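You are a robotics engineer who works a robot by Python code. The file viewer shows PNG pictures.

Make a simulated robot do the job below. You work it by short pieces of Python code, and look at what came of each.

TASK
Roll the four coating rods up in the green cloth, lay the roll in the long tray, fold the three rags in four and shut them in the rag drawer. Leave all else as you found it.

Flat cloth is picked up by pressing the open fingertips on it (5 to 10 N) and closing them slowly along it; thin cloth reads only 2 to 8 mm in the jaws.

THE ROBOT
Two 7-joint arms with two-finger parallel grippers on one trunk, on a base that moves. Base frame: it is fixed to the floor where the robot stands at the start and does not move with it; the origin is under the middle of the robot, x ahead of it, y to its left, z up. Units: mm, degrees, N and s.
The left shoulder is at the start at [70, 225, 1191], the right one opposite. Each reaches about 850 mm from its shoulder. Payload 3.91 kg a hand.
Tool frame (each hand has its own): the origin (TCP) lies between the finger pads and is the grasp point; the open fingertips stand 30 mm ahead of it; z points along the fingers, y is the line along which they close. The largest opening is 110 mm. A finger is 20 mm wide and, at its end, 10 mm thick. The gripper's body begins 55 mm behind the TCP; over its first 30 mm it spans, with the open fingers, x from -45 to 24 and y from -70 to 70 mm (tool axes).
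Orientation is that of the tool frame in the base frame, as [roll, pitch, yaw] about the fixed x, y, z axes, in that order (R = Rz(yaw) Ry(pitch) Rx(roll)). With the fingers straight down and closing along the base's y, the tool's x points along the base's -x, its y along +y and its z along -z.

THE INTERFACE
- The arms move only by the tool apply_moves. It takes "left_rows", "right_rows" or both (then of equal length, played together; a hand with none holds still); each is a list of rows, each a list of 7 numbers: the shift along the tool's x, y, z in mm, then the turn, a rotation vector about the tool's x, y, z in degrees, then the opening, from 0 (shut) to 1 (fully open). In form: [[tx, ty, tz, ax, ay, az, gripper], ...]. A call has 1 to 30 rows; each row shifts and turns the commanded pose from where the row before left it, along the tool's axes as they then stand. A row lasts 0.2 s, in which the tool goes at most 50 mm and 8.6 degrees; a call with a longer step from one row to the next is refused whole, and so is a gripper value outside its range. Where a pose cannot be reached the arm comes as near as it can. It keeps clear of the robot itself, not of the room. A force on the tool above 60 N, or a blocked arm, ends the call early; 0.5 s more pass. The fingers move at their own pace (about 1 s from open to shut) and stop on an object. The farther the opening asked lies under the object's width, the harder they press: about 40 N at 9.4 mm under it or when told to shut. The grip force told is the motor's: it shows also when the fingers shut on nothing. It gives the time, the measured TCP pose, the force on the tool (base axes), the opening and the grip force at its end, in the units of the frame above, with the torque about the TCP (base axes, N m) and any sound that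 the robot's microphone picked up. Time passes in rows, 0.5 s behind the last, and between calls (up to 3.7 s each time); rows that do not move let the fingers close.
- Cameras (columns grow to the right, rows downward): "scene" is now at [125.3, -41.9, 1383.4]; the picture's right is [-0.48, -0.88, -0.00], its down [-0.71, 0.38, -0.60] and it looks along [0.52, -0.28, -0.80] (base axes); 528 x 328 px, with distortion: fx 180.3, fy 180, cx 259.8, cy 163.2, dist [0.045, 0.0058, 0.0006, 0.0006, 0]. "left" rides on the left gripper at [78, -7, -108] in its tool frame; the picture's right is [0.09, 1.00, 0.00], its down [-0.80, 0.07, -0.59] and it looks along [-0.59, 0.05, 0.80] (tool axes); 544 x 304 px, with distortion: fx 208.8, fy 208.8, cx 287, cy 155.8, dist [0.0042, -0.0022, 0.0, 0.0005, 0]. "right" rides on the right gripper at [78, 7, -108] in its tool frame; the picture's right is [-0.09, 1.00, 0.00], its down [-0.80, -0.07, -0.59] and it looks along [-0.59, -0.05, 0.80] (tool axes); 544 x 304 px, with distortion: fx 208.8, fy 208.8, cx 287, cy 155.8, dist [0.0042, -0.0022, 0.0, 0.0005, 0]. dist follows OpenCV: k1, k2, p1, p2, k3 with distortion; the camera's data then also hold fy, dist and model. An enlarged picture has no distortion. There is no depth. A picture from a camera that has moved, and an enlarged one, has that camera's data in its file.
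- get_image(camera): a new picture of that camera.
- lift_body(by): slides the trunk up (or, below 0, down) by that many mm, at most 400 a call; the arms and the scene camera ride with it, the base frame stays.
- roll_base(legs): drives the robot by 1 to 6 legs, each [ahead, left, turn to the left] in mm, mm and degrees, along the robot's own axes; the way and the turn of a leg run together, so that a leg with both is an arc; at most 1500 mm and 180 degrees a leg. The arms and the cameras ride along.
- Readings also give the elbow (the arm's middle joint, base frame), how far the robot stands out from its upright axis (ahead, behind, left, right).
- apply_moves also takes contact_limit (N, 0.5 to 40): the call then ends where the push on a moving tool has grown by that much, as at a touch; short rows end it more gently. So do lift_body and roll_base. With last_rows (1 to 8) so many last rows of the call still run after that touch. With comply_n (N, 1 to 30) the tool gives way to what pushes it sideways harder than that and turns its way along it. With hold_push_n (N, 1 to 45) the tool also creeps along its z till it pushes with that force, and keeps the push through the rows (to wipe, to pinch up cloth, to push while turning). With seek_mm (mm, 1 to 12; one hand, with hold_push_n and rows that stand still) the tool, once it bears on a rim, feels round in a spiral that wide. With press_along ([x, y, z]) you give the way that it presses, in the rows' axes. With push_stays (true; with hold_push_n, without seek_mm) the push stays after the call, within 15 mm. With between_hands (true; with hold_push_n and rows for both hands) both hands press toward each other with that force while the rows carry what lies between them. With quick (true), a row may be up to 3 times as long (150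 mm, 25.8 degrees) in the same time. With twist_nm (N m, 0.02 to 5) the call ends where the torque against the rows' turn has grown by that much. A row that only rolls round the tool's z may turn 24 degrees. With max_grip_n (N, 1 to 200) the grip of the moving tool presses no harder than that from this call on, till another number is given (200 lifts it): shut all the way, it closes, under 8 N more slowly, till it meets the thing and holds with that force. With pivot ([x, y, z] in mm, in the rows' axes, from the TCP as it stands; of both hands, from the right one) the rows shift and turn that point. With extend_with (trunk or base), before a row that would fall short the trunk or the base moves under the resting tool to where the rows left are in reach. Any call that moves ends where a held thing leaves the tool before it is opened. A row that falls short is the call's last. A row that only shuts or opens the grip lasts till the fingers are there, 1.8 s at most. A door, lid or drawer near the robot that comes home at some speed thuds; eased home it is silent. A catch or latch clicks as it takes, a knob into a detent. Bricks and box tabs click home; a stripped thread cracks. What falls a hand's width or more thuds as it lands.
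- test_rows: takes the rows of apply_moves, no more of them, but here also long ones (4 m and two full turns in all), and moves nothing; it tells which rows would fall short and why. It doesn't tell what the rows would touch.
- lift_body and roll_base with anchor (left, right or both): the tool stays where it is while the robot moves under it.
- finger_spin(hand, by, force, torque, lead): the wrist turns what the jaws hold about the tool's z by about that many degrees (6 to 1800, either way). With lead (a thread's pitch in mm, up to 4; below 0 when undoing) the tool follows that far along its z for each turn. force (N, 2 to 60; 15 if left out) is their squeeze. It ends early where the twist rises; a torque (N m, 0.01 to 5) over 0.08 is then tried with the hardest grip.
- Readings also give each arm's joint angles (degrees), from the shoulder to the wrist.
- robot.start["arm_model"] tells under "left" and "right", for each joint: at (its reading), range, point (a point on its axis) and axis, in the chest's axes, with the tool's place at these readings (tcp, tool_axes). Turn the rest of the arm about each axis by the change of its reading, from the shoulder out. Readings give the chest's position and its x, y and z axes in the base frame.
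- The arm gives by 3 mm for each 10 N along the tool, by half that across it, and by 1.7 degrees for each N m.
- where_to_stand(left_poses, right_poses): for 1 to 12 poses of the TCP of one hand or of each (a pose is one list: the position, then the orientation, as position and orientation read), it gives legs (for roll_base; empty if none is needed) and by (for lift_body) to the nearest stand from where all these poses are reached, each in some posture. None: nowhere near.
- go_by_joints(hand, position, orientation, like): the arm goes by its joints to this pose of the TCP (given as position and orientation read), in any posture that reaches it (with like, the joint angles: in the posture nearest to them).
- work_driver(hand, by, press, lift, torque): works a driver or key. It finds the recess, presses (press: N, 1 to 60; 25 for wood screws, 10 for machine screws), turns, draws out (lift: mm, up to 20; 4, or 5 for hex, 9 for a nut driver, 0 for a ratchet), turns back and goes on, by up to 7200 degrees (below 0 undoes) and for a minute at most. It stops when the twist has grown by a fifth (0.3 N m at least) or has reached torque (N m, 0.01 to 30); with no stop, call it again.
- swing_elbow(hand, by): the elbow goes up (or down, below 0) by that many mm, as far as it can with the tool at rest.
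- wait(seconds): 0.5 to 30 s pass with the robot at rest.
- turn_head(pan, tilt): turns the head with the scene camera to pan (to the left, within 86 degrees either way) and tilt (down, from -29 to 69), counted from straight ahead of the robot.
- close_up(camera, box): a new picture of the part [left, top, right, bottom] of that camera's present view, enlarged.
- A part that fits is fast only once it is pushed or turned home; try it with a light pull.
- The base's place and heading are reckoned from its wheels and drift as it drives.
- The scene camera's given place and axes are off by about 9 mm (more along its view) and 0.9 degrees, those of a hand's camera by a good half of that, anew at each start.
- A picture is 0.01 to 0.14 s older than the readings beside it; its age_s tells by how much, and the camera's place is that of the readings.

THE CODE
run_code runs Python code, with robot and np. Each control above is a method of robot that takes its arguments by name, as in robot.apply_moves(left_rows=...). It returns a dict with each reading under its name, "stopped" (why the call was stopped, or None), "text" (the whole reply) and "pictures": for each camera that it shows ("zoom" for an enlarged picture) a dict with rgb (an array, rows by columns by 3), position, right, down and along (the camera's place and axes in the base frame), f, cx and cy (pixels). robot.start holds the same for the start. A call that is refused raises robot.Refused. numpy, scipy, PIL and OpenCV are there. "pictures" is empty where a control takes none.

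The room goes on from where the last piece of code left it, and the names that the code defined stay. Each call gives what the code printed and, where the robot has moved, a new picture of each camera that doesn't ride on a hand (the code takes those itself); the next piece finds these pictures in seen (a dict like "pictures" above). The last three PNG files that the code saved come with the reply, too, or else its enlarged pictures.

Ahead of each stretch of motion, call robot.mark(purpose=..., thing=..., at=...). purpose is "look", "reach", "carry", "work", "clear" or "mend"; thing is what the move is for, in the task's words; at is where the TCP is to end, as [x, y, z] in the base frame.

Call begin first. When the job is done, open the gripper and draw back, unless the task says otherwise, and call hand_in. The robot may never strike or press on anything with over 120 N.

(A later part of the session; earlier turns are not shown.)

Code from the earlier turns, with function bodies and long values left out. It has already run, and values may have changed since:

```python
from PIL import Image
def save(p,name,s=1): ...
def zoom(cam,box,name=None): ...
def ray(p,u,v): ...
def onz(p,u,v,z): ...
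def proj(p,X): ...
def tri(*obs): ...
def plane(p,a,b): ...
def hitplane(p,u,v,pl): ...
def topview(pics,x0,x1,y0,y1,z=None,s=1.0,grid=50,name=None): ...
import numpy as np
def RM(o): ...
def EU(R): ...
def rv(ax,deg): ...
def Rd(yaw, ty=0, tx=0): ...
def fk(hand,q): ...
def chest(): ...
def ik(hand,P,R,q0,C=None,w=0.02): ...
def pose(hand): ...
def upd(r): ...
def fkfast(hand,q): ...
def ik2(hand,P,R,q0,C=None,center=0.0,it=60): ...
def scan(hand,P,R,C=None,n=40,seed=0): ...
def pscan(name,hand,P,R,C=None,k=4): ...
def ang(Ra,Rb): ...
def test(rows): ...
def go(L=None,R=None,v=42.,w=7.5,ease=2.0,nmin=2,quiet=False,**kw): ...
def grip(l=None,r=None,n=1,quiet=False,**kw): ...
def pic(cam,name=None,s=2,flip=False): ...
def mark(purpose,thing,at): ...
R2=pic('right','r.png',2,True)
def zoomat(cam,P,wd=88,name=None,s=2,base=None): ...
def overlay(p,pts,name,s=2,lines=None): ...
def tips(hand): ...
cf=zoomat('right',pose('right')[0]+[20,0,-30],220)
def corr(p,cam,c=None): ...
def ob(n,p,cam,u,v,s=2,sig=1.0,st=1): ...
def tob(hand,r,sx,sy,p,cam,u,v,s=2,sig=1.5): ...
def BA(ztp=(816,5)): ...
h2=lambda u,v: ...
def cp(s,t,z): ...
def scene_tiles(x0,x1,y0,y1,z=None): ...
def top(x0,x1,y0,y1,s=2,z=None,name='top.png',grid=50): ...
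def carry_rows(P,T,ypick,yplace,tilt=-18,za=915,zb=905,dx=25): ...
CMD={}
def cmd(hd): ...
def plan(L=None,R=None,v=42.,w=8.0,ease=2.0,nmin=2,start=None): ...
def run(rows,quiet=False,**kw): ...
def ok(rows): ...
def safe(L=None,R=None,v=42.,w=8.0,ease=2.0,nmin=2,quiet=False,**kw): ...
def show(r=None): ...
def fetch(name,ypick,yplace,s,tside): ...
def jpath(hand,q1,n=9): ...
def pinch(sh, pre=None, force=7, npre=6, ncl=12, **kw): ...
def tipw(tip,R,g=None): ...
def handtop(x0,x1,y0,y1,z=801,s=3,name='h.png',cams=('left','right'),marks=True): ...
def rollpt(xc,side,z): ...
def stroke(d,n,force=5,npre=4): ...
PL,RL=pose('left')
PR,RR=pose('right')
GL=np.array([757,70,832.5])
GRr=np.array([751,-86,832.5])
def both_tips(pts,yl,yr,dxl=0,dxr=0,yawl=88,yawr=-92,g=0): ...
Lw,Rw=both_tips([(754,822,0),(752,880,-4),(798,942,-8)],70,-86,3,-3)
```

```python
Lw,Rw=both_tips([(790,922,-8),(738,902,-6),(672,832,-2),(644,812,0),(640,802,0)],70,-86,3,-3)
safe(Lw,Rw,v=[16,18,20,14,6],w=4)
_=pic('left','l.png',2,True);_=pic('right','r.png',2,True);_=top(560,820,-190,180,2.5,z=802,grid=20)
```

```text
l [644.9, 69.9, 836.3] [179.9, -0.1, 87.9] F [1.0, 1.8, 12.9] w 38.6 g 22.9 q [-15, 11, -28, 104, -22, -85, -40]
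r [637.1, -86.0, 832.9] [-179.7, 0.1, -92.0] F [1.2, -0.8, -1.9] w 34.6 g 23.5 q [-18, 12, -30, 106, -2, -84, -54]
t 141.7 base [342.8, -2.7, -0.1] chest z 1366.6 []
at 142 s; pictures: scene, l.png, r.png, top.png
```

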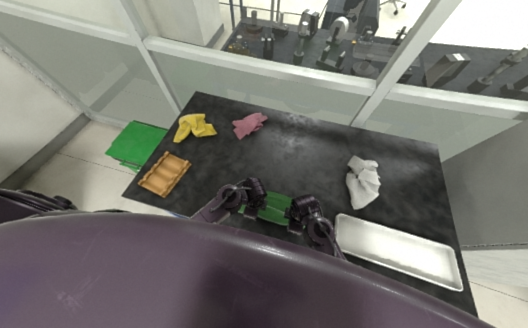

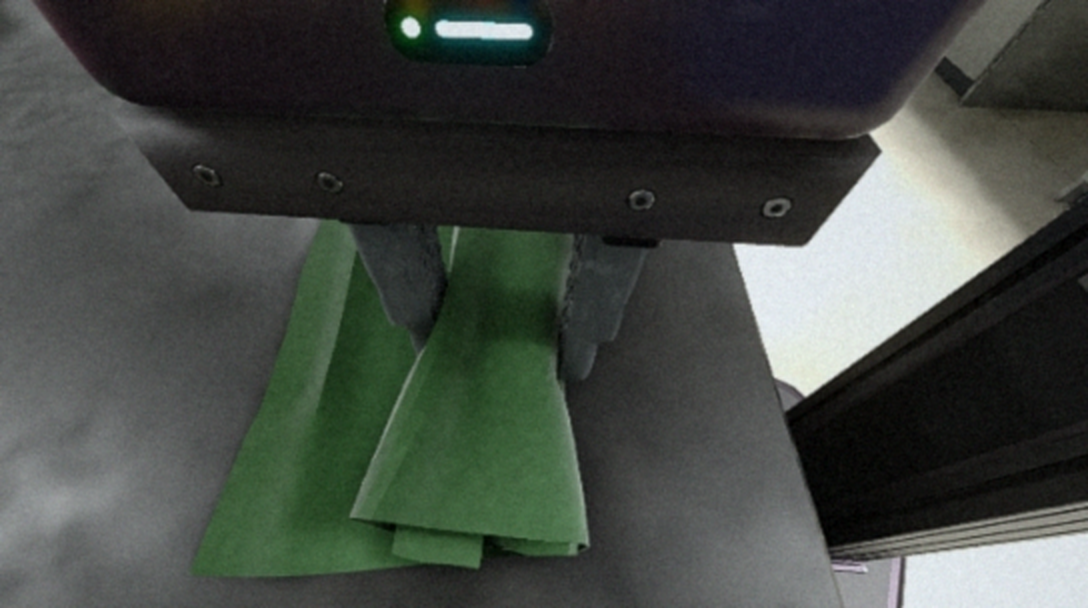

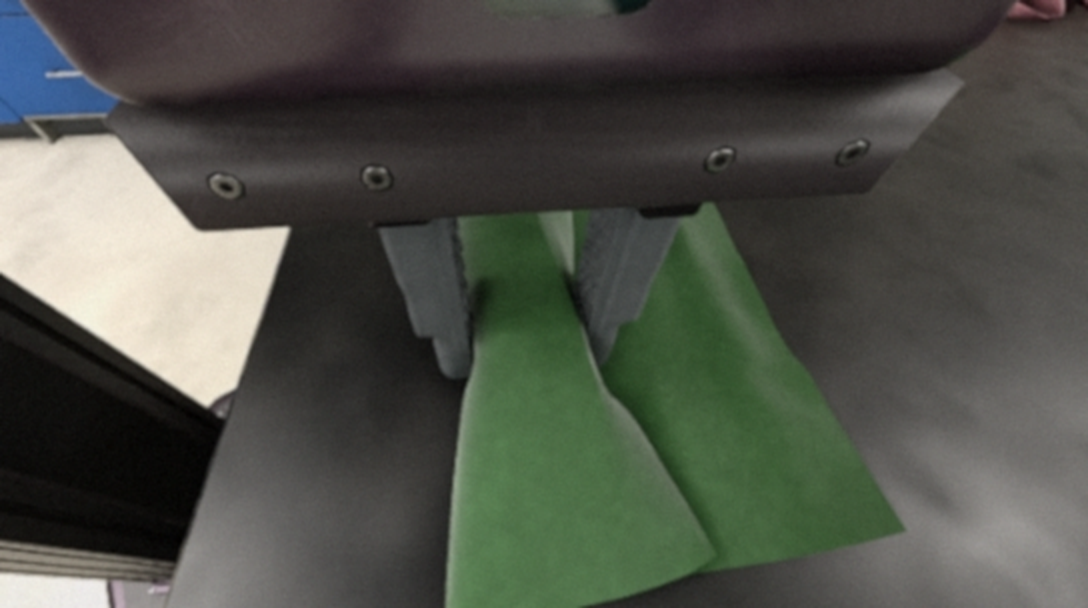

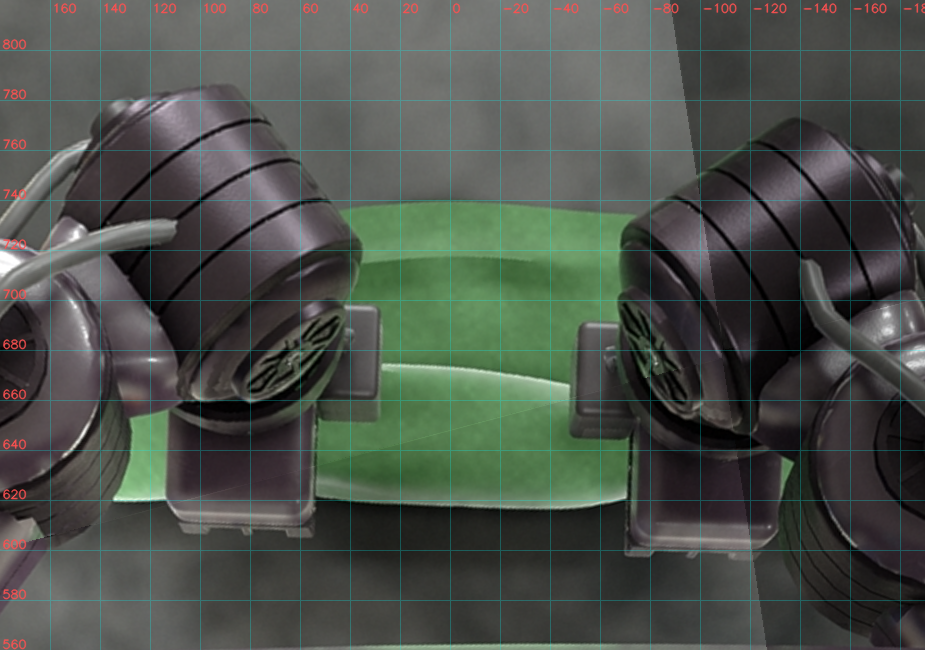

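```python
PL,RL=pose('left');PR,RR=pose('right');CMD.clear()
mark('clear','green cloth with the rods',PL+[0,0,45])
go([(PL+[0,0,2],RL,66)],[(PR+[0,0,2],RR,66)],nmin=4,quiet=True)
mark('reach','green cloth',[722,70,860])
safe([(PL+[0,0,42],RL,66),([705,70,872],Rd(88),30),([722,70,858],Rd(88),19)],[(PR+[0,0,44],RR,66),([700,-88,872],Rd(-92),30),([718,-88,858],Rd(-92),19)],v=[16,20,14])
_=pic('left','l.png',2,True);_=top(560,820,-190,180,2.5,z=802,grid=20);handtop(600,770,-190,180,s=2.6)
```

```text
l [721.6, 70.7, 854.9] [-179.9, 0.0, 87.9] F [-0.5, 1.3, 0.4] w 19.4 g 0.1 q [-6, 2, -21, 96, -24, -90, -46]
r [718.4, -88.5, 856.7] [179.8, -0.2, -91.9] F [0.0, 0.2, -1.3] w 19.4 g 0.0 q [-8, 3, -24, 98, -5, -90, -60]
t 147.0 base [342.7, -2.7, -0.1] chest z 1366.4 []
at 147 s; pictures: scene, l.png, top.png, h.png
```

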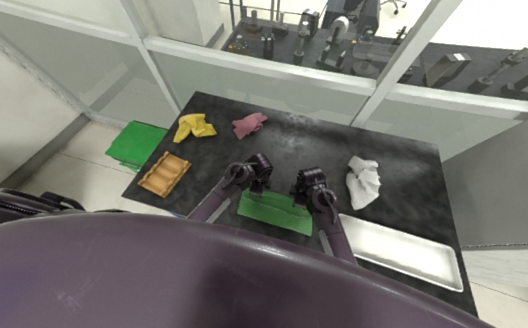

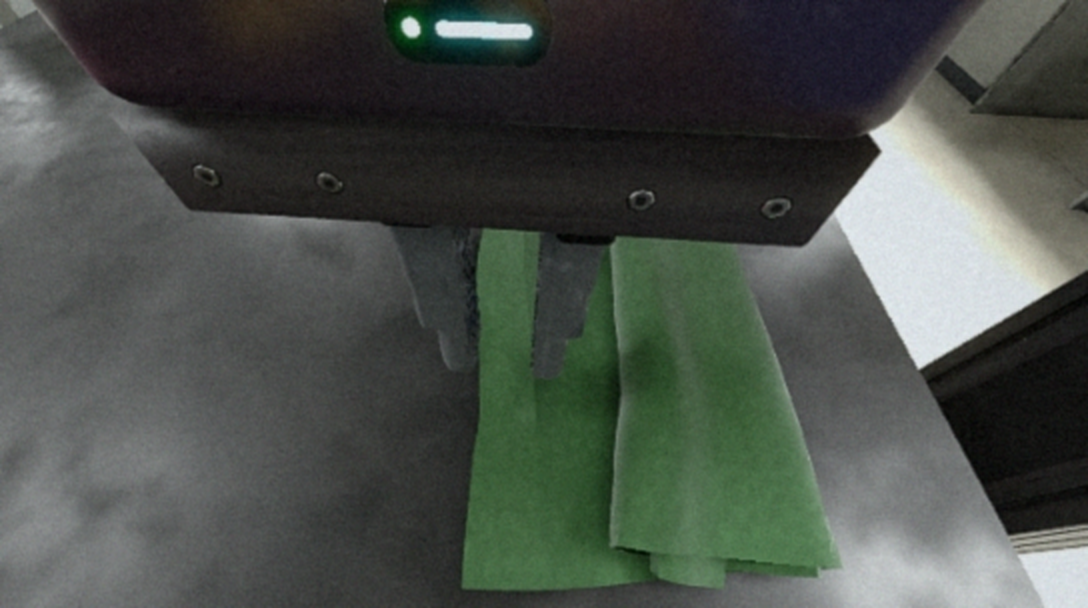

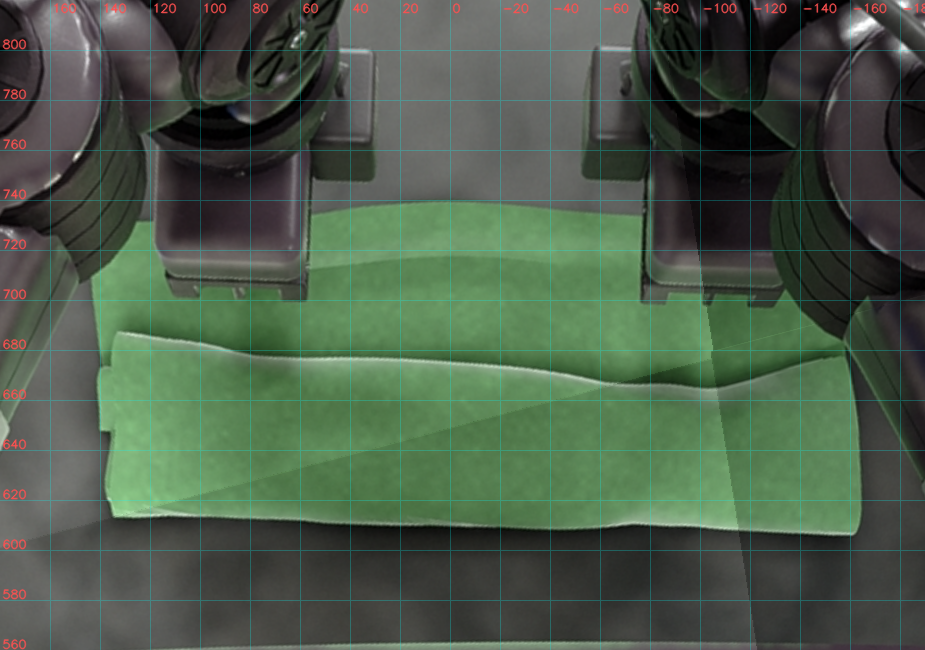

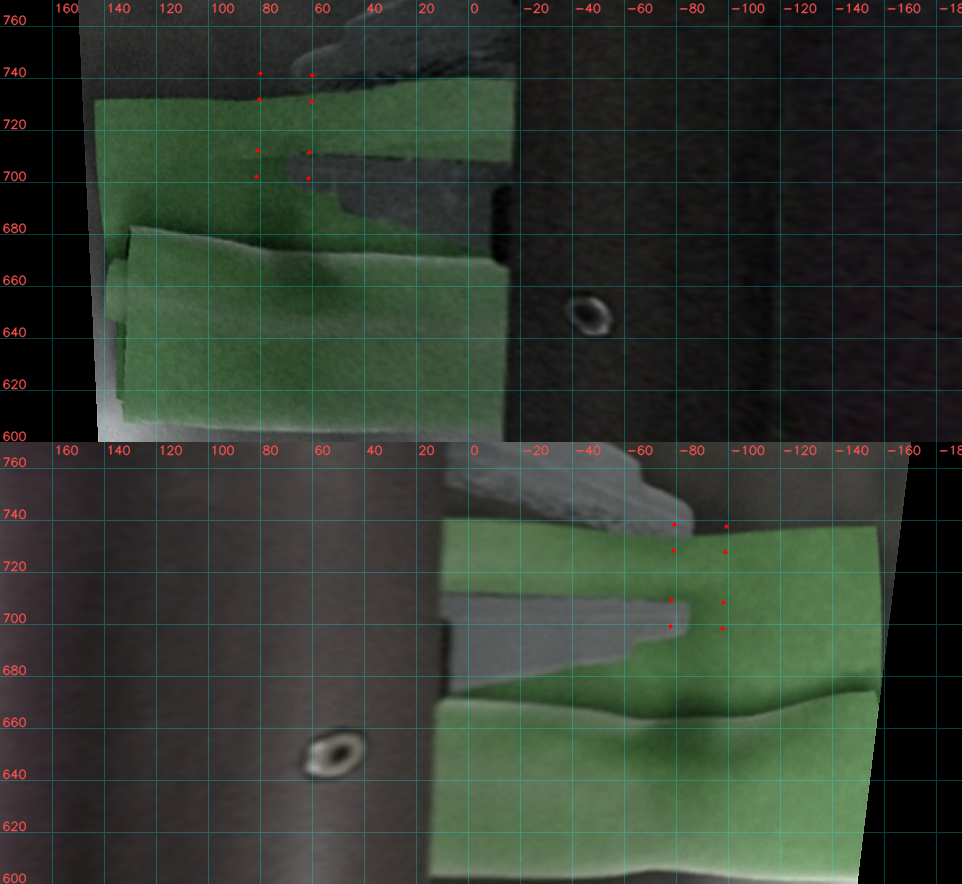

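```python
EL=np.array([718,70,835]);ER=np.array([719.5,-88,835])
mark('work','green cloth',EL)
safe([(EL,Rd(88),19)],[(ER,Rd(-92),19)],v=12,quiet=True)
pinch({'left':[-6,0,0],'right':[-6,0,0]},{'left':[0,0,-2.5],'right':[0,0,-2.5]},npre=4,ncl=7)
a=zoomat('left',pose('left')[0]+[0,0,-25],260,'l.png',1);b=zoomat('right',pose('right')[0]+[0,0,-25],260,'r.png',1)
```

```text
l [711.7, 69.9, 831.1] [179.7, 0.0, 88.0] F [0.3, 0.6, 5.8] w 1.7 g 39.9 q [-6, 5, -24, 94, -23, -85, -44]
r [715.2, -87.4, 831.1] [-179.8, 0.3, -92.0] F [0.6, -0.3, 7.3] w 1.5 g 39.7 q [-8, 4, -24, 95, -5, -86, -59]
t 153.3 base [342.7, -2.7, -0.1] chest z 1366.4 []
at 153 s; pictures: scene, l.png, r.png
```

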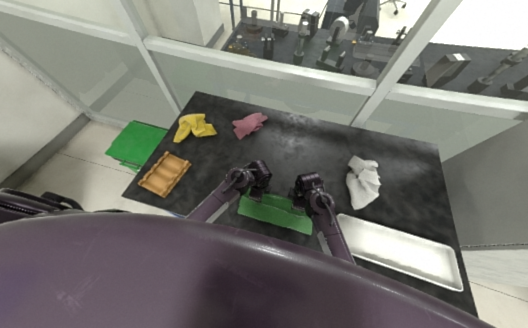

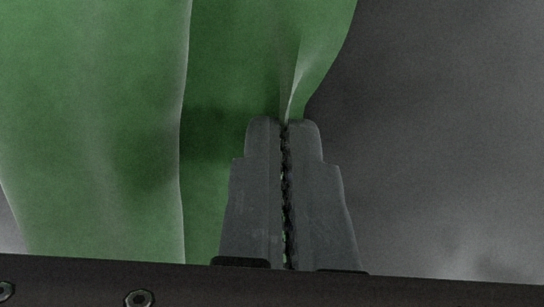

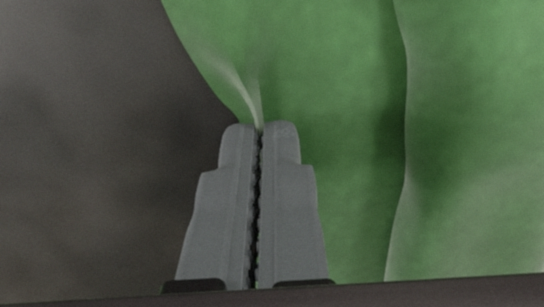

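```python
Lw,Rw=both_tips([(706,818,0),(688,836,-5),(660,838,-12),(634,828,-18)],71,-86,3,-3)
mark('work','green cloth',Lw[-1][0])
safe(Lw,Rw,v=10,w=3)
_=pic('left','l.png',2,True);_=pic('right','r.png',2,True)
```

```text
l [627.5, 72.6, 854.7] [162.3, -0.2, 88.0] F [0.4, 0.2, 1.3] w 1.7 g 40.0 q [2, 39, -66, 114, 0, -73, -20]
r [619.9, -85.9, 853.5] [-162.4, 0.3, -92.2] F [2.2, 0.0, -0.4] w 1.5 g 40.3 q [-4, 37, -65, 115, 17, -72, -35]
t 156.6 base [342.7, -2.7, -0.1] chest z 1366.4 []
at 157 s; pictures: scene, l.png, r.png
```

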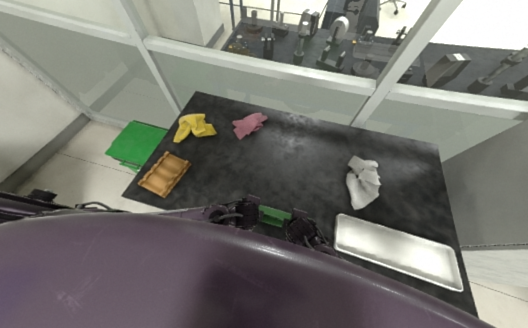

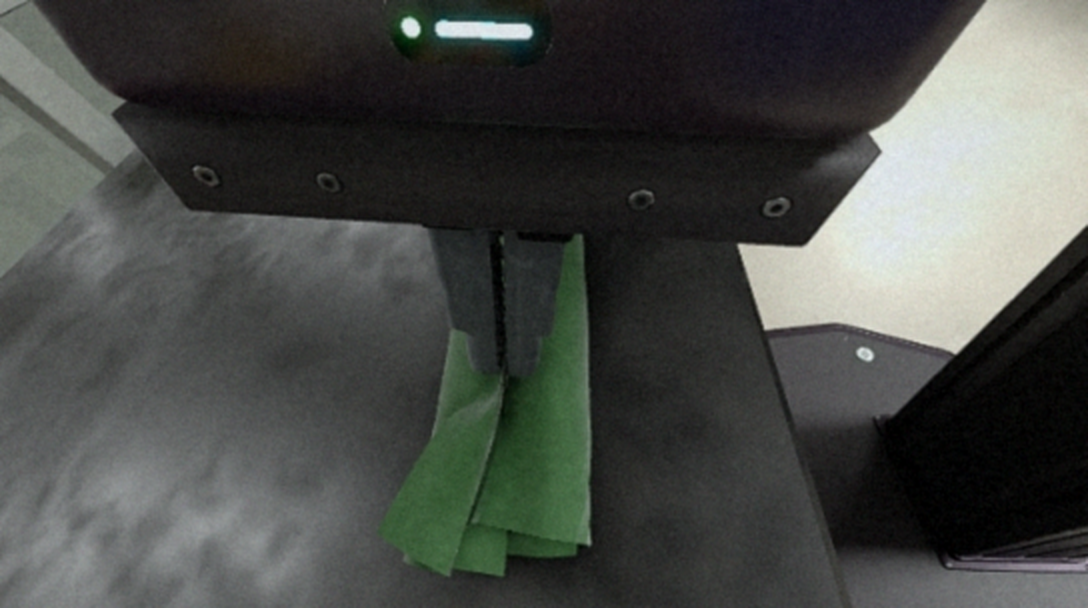

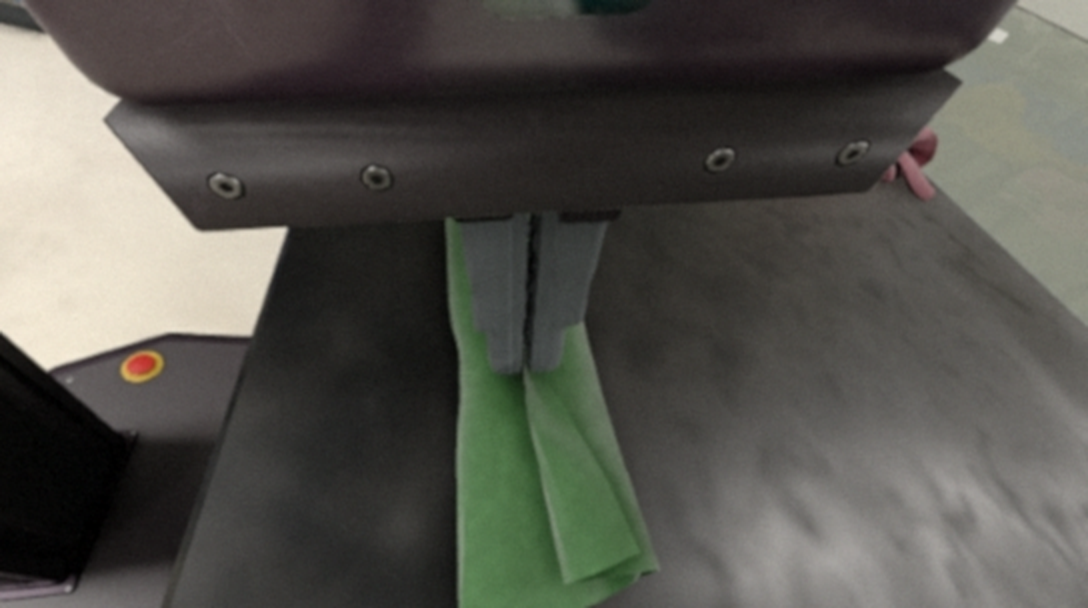

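```python
Lw,Rw=both_tips([(627,823,-18)],72,-86,3,-3)
safe(Lw,Rw,v=8,w=3,quiet=True)
mark('clear','green cloth',[640,200,900])
PL,RL=pose('left');PR,RR=pose('right')
go([(PL+[-8,0,0],RL,15)],[(PR+[-8,0,0],RR,15)],nmin=3,quiet=True)
Lw=[tipw([612,73,842],Rd(88,-12),20),([640,150,895],Rd(88,-4),40),([660,230,905],Rd(88),40)]
Rw=[tipw([606,-86,842],Rd(-92,-12),20),([625,-75,895],Rd(-92,-4),60),([632,-60,905],Rd(-92),88)]
safe(Lw,Rw,v=[12,28,28],w=4)
_=pic('right','r.png',2,True);_=top(560,760,-190,180,3,z=812,grid=20);_=zoomat('left',[640,140,810],200,'l.png')
```

```text
l [659.6, 230.8, 903.8] [-179.9, 0.2, 88.0] F [0.4, 0.8, 0.6] w 39.3 g 0.0 q [-24, -8, 12, 119, -31, -95, -75]
r [631.5, -59.3, 904.1] [179.8, -0.4, -91.8] F [1.0, -1.6, -0.9] w 89.1 g 0.0 q [-15, 13, -37, 116, 2, -96, -52]
t 162.0 base [342.7, -2.7, -0.1] chest z 1366.4 []
at 162 s; pictures: scene, r.png, top.png, l.png
```

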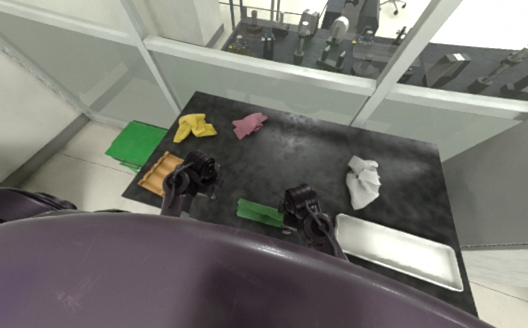

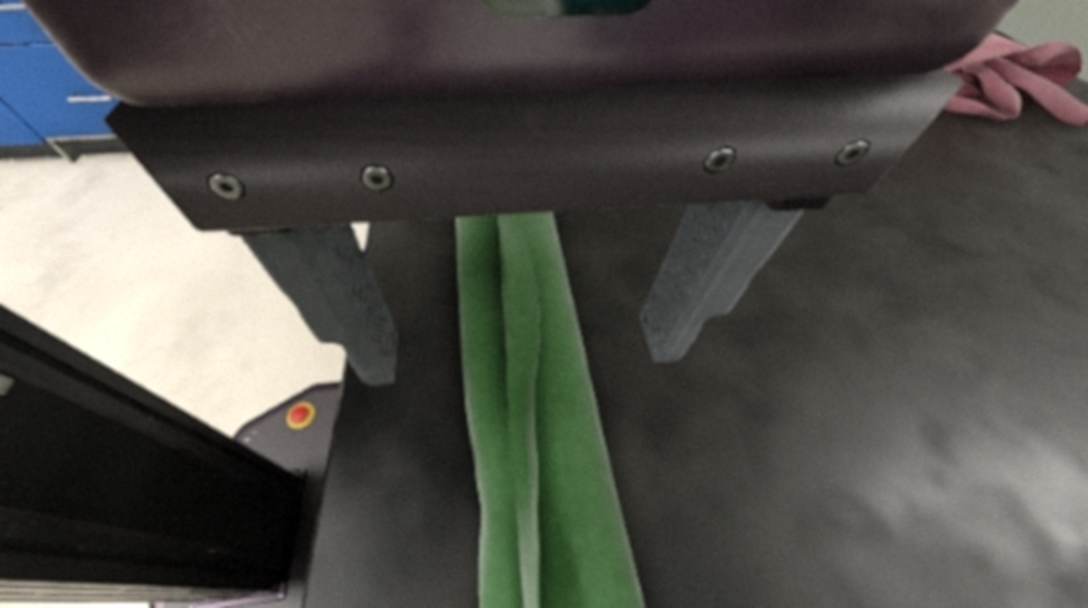

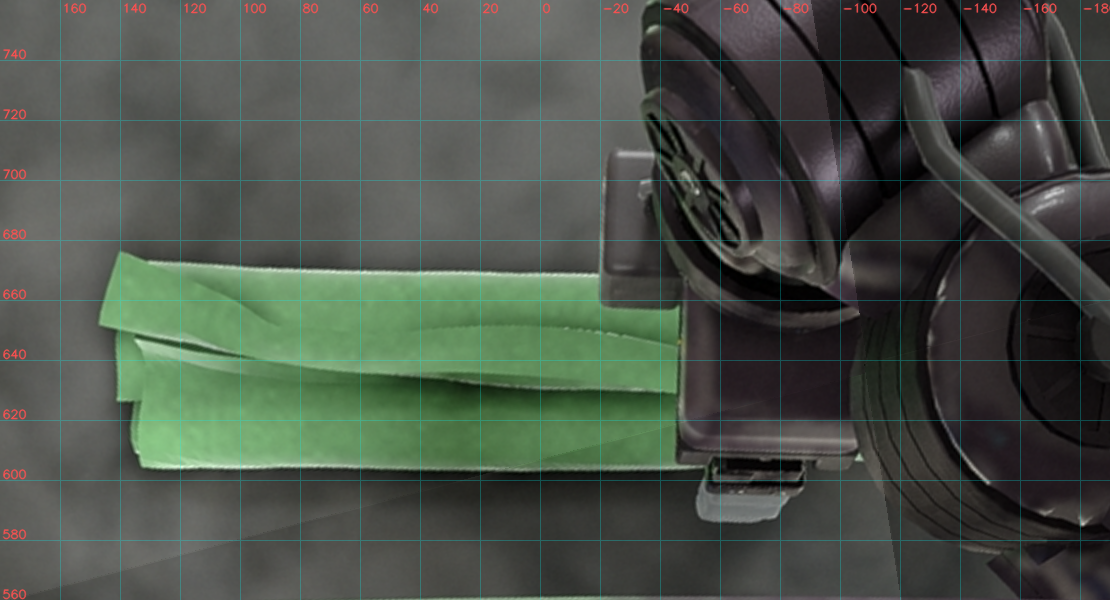

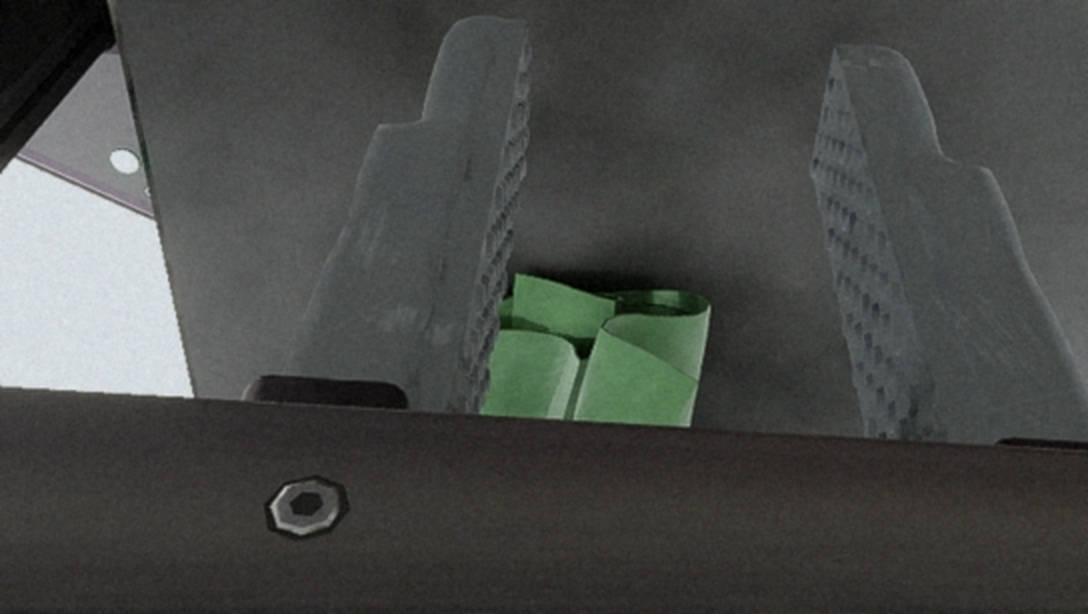

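```python
T=scene_tiles(560,760,-660,-230,828)
a=topview(T,540,770,-680,-220,828,2.3,20);b=topview([corr(R2,'right'),corr(cf,'right')],540,770,-680,-220,828,2.3,20)
Image.fromarray(np.vstack([a,b])).save('top.png')
```

```text
at 162 s; pictures: top.png
```

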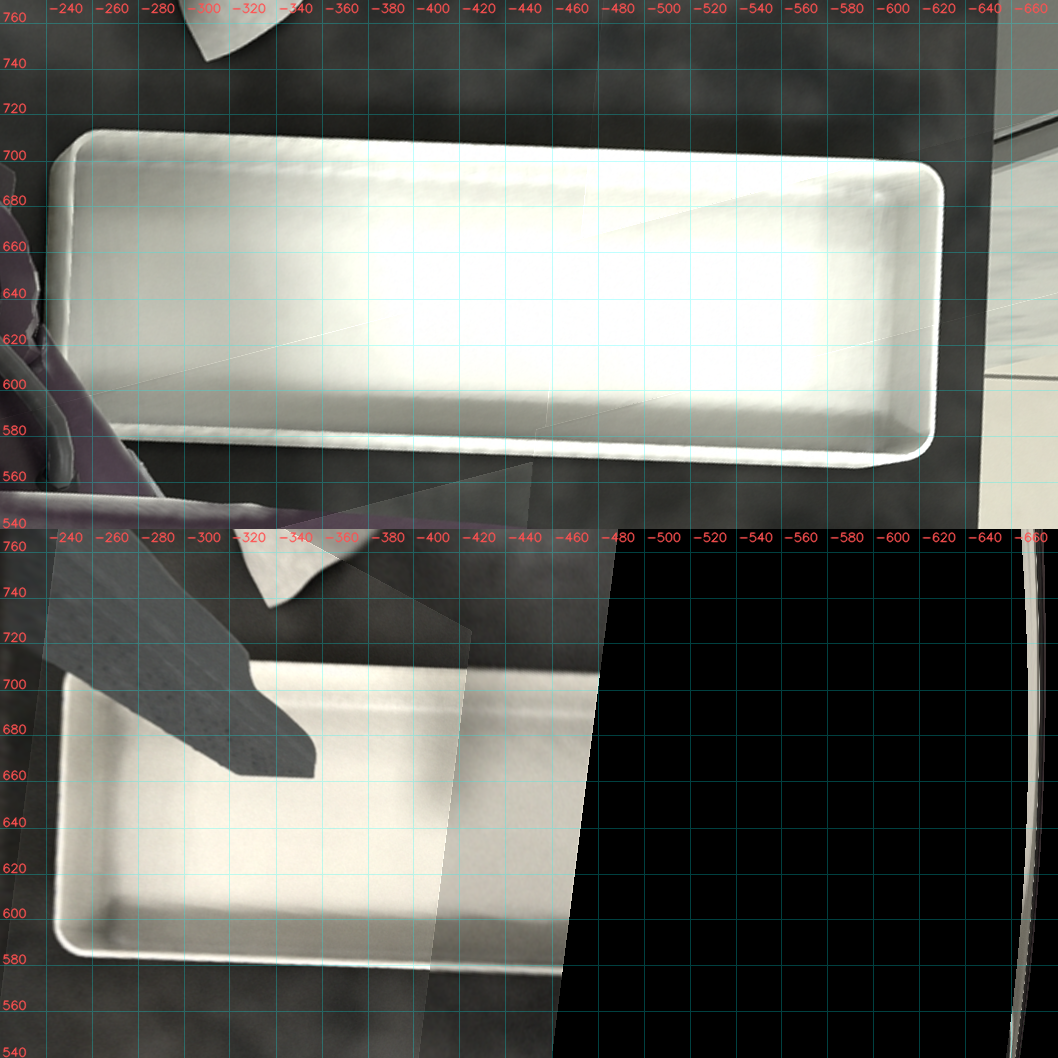

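```python
G=np.array([635,-9,831.8])
mark('reach','the roll',G)
safe(R=[(G+[0,-6,36],Rd(-92),88),(G,Rd(-92),88)],v=[28,12],quiet=True)
grip(r=0,n=6,max_grip_n=200)
mark('carry','the roll',[641,-434,835])
safe(R=[(G+[0,0,35],Rd(-92)),(G+[2,-25,80],Rd(-92))],v=[12,20])
_=pic('right','r.png',2,True);_=zoomat('scene',[640,-30,870],130,'s.png');_=zoomat('left',[640,110,870],260,'l.png')
```

```text
l [659.4, 230.9, 903.8] [-179.9, 0.2, 88.0] F [0.6, 0.9, 0.5] w 39.3 g 0.1 q [-24, -8, 12, 119, -31, -95, -75]
r [634.6, -8.3, 832.6] [-180.0, 0.1, -91.8] F [0.2, 2.5, 2.1] w 22.4 g 39.5 q [-9, 9, -44, 98, 2, -86, -46]
t 172.3 base [342.7, -2.7, -0.1] chest z 1366.4 []
l [659.7, 230.7, 903.8] [-179.9, 0.2, 88.0] F [0.5, 1.0, 0.5] w 39.3 g 0.0 q [-24, -9, 12, 119, -31, -95, -75]
r [636.7, -33.9, 911.5] [179.8, -0.2, -91.9] F [-0.5, 0.2, -5.8] w 12.2 g 38.9 q [-12, 11, -40, 114, 2, -98, -48]
t 174.5 base [342.7, -2.7, -0.1] chest z 1366.3 []
at 175 s; pictures: scene, r.png, s.png, l.png
```

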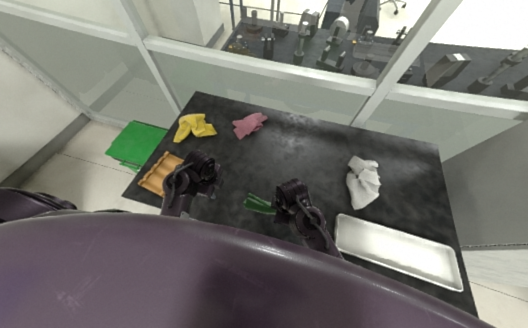

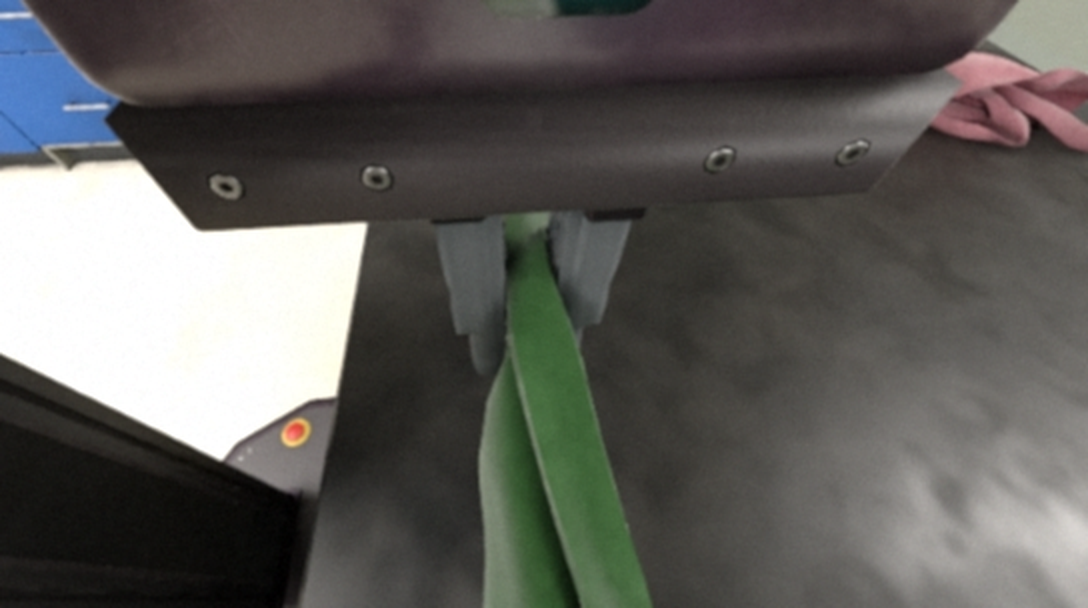

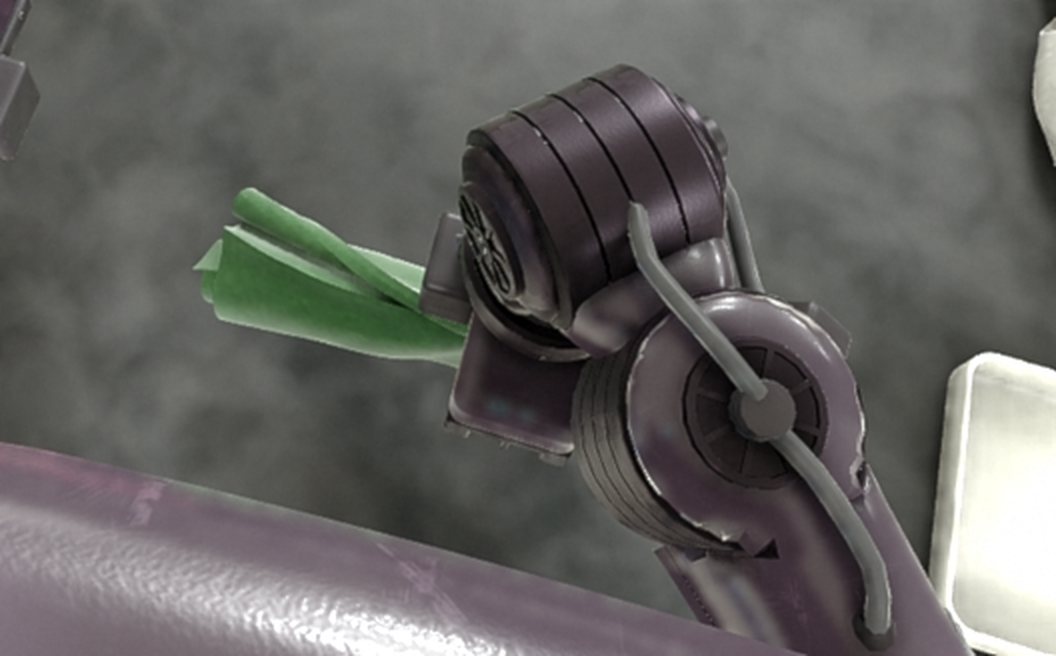

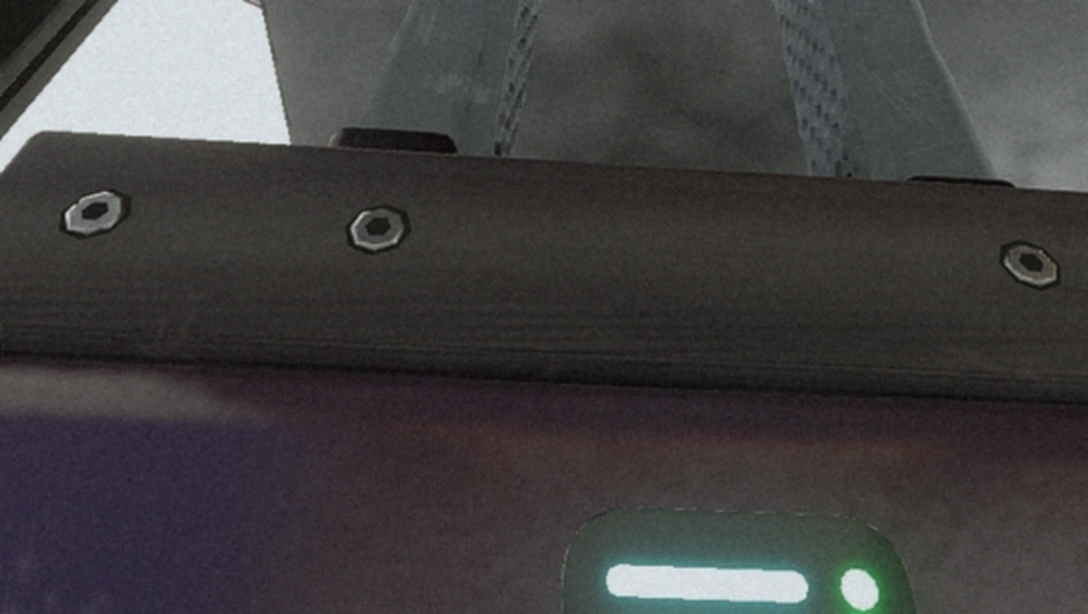

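```python
safe(R=[([645,-120,925],Rd(-92)),([650,-380,922],Rd(-92)),([652,-434,890],Rd(-92))],v=[25,36,20])
_=zoomat('scene',[650,-434,840],170,'s.png');_=pic('right','r.png',2,True)
```

```text
l [659.7, 229.6, 904.1] [-179.9, 0.1, 88.0] F [0.8, 0.9, 0.8] w 39.3 g 0.1 q [-24, -9, 12, 120, -31, -95, -75]
r [650.8, -434.2, 889.3] [179.8, -0.1, -92.0] F [-0.3, 0.3, -4.3] w 12.2 g 39.0 q [-9, -8, 41, 107, -4, -95, -126]
t 178.8 base [342.8, -2.7, -0.1] chest z 1366.2 []
at 179 s; pictures: scene, s.png, r.png
```

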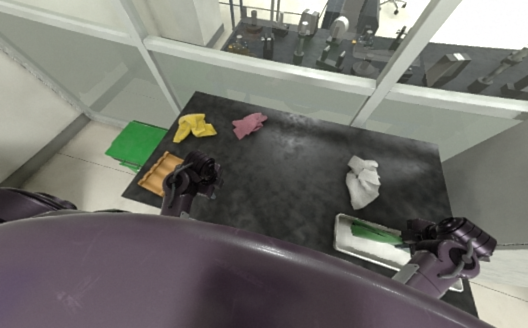

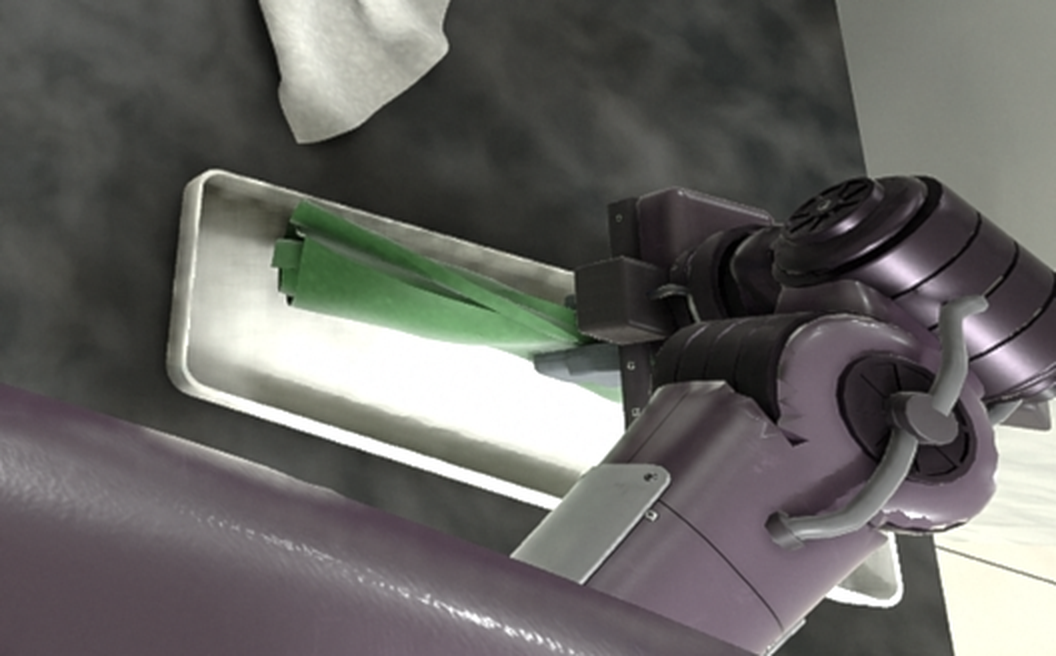

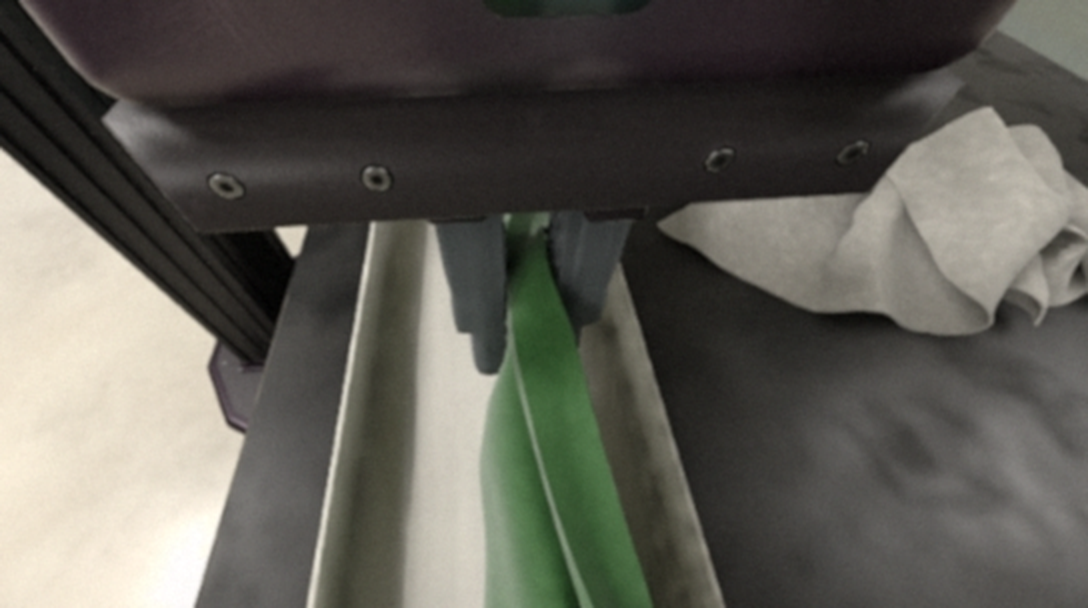

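```python
run({'right_rows':[[0,0,4,0,0,0,0]]*13},contact_limit=5)
_=zoomat('scene',[650,-434,840],170,'s.png');_=pic('right','r.png',2,True)
```

```text
l [659.9, 229.7, 904.0] [-179.9, 0.1, 88.0] F [0.0, 1.1, 1.2] w 39.3 g 0.0 q [-24, -9, 12, 120, -31, -95, -75]
r [650.7, -434.1, 857.5] [179.7, -0.1, -92.0] F [-0.2, 2.2, -2.8] w 12.2 g 39.2 q [-10, -8, 41, 102, -4, -90, -125]
t 181.3 base [342.7, -2.7, -0.1] chest z 1366.1 ["stopped in row 10 (right hand): the force on the tool changed by as much as was asked; the commanded pose now lies on the row's line, as far along as the tool got"]
at 182 s; pictures: scene, s.png, r.png
```

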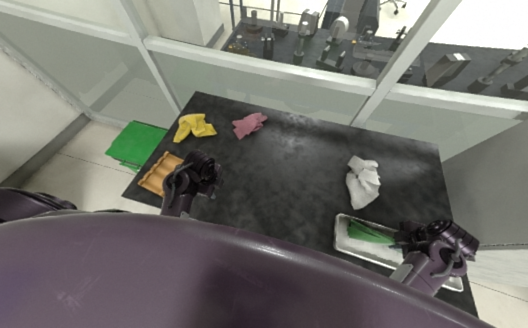

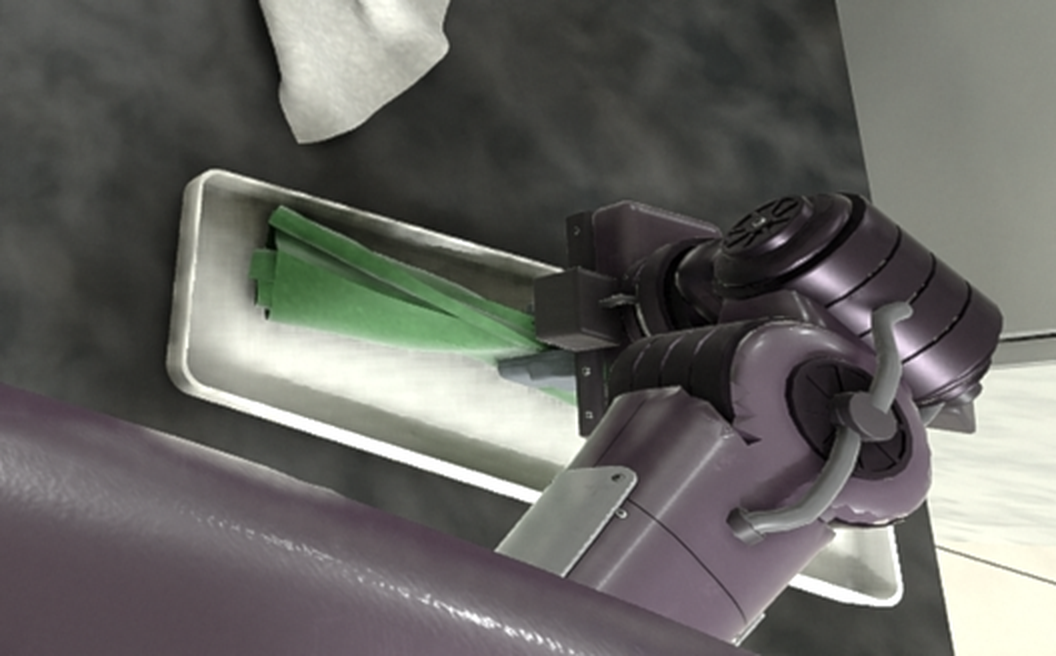

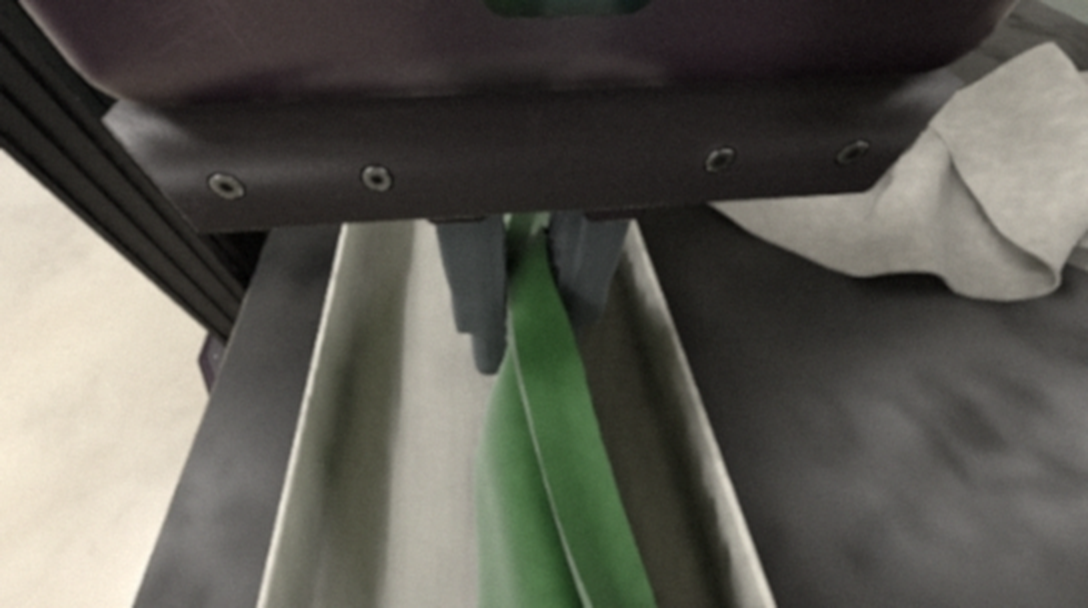

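```python
safe(R=[tipw([641,-434,823],Rd(-92,-10)),tipw([629,-433.5,814],Rd(-92,-22))],v=7,w=4)
mark('clear','the roll',[620,-434,930])
grip(r=34,n=4,quiet=True)
safe(R=[tipw([614,-433,850],Rd(-92,-22),34),([625,-420,930],Rd(-92,-8),40)],v=[12,25],w=4)
_=zoomat('scene',[650,-434,820],170,'s.png');_=pic('right','r.png',2,True)
```

```text
l [659.4, 230.8, 903.8] [-179.9, 0.2, 88.0] F [0.1, 0.9, 1.8] w 39.3 g 0.1 q [-24, -8, 12, 119, -31, -95, -75]
r [618.5, -432.6, 847.8] [-157.0, 0.6, -91.6] F [3.7, 1.4, 8.0] w 12.2 g 38.7 q [-22, -7, 54, 104, -60, -53, -81]
t 185.1 base [342.7, -2.7, -0.1] chest z 1366.2 []
l [659.4, 229.6, 904.3] [-180.0, 0.1, 88.0] F [-0.7, 1.3, 1.8] w 39.3 g 0.1 q [-24, -9, 12, 119, -31, -95, -75]
r [625.0, -421.3, 922.9] [-172.7, 0.6, -92.3] F [1.2, 0.7, -1.1] w 39.5 g 0.1 q [-33, 40, 29, 112, -83, -42, -8]
t 190.6 base [342.8, -2.7, -0.1] chest z 1366.4 []
at 191 s; pictures: scene, s.png, r.png
```

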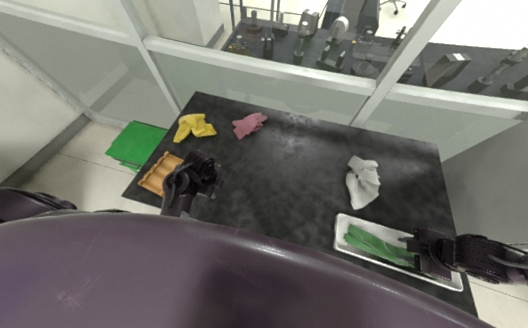

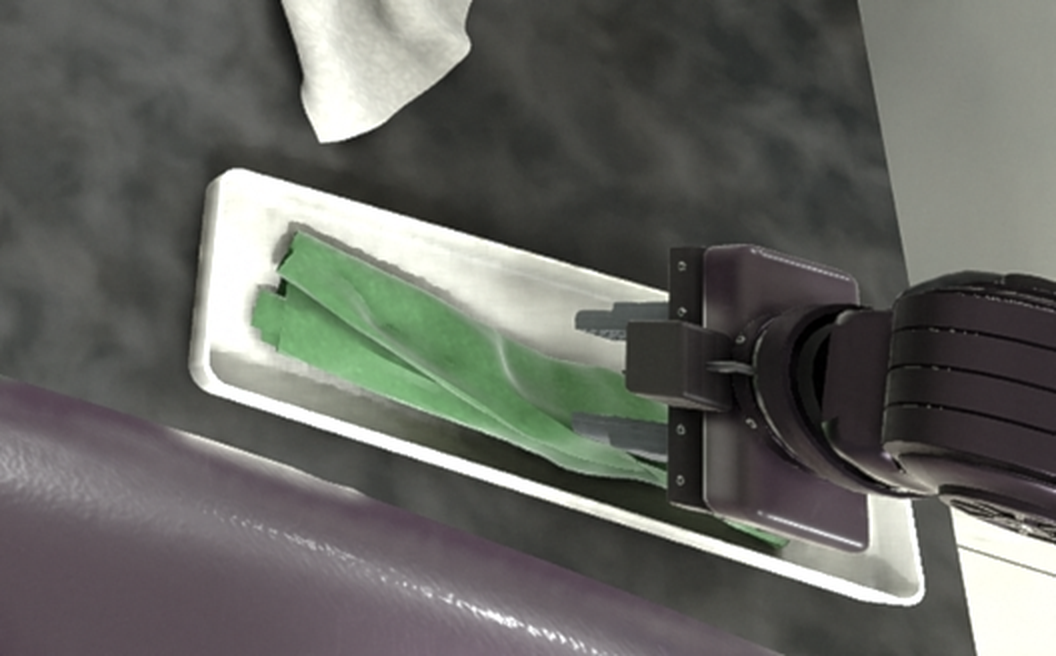

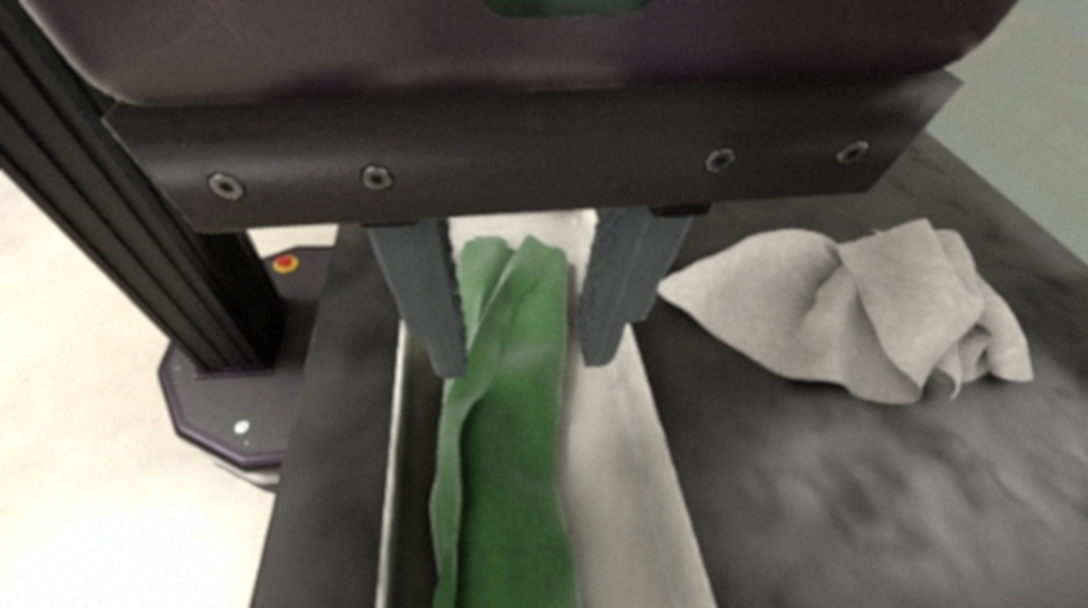

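```python
def zs(P,wd=60,name=None,s=2,cam='scene'):
    z=corr(zoomat(cam,P,wd),cam)
    if name: save(z,name,s)
    return z
w1=zs([880,-360,815],88,'a.png');p1=zs([1060,235,815],60,'b.png');y1=zs([970,490,815],70,'c.png')
```

```text
at 191 s; pictures: a.png, b.png, c.png
```

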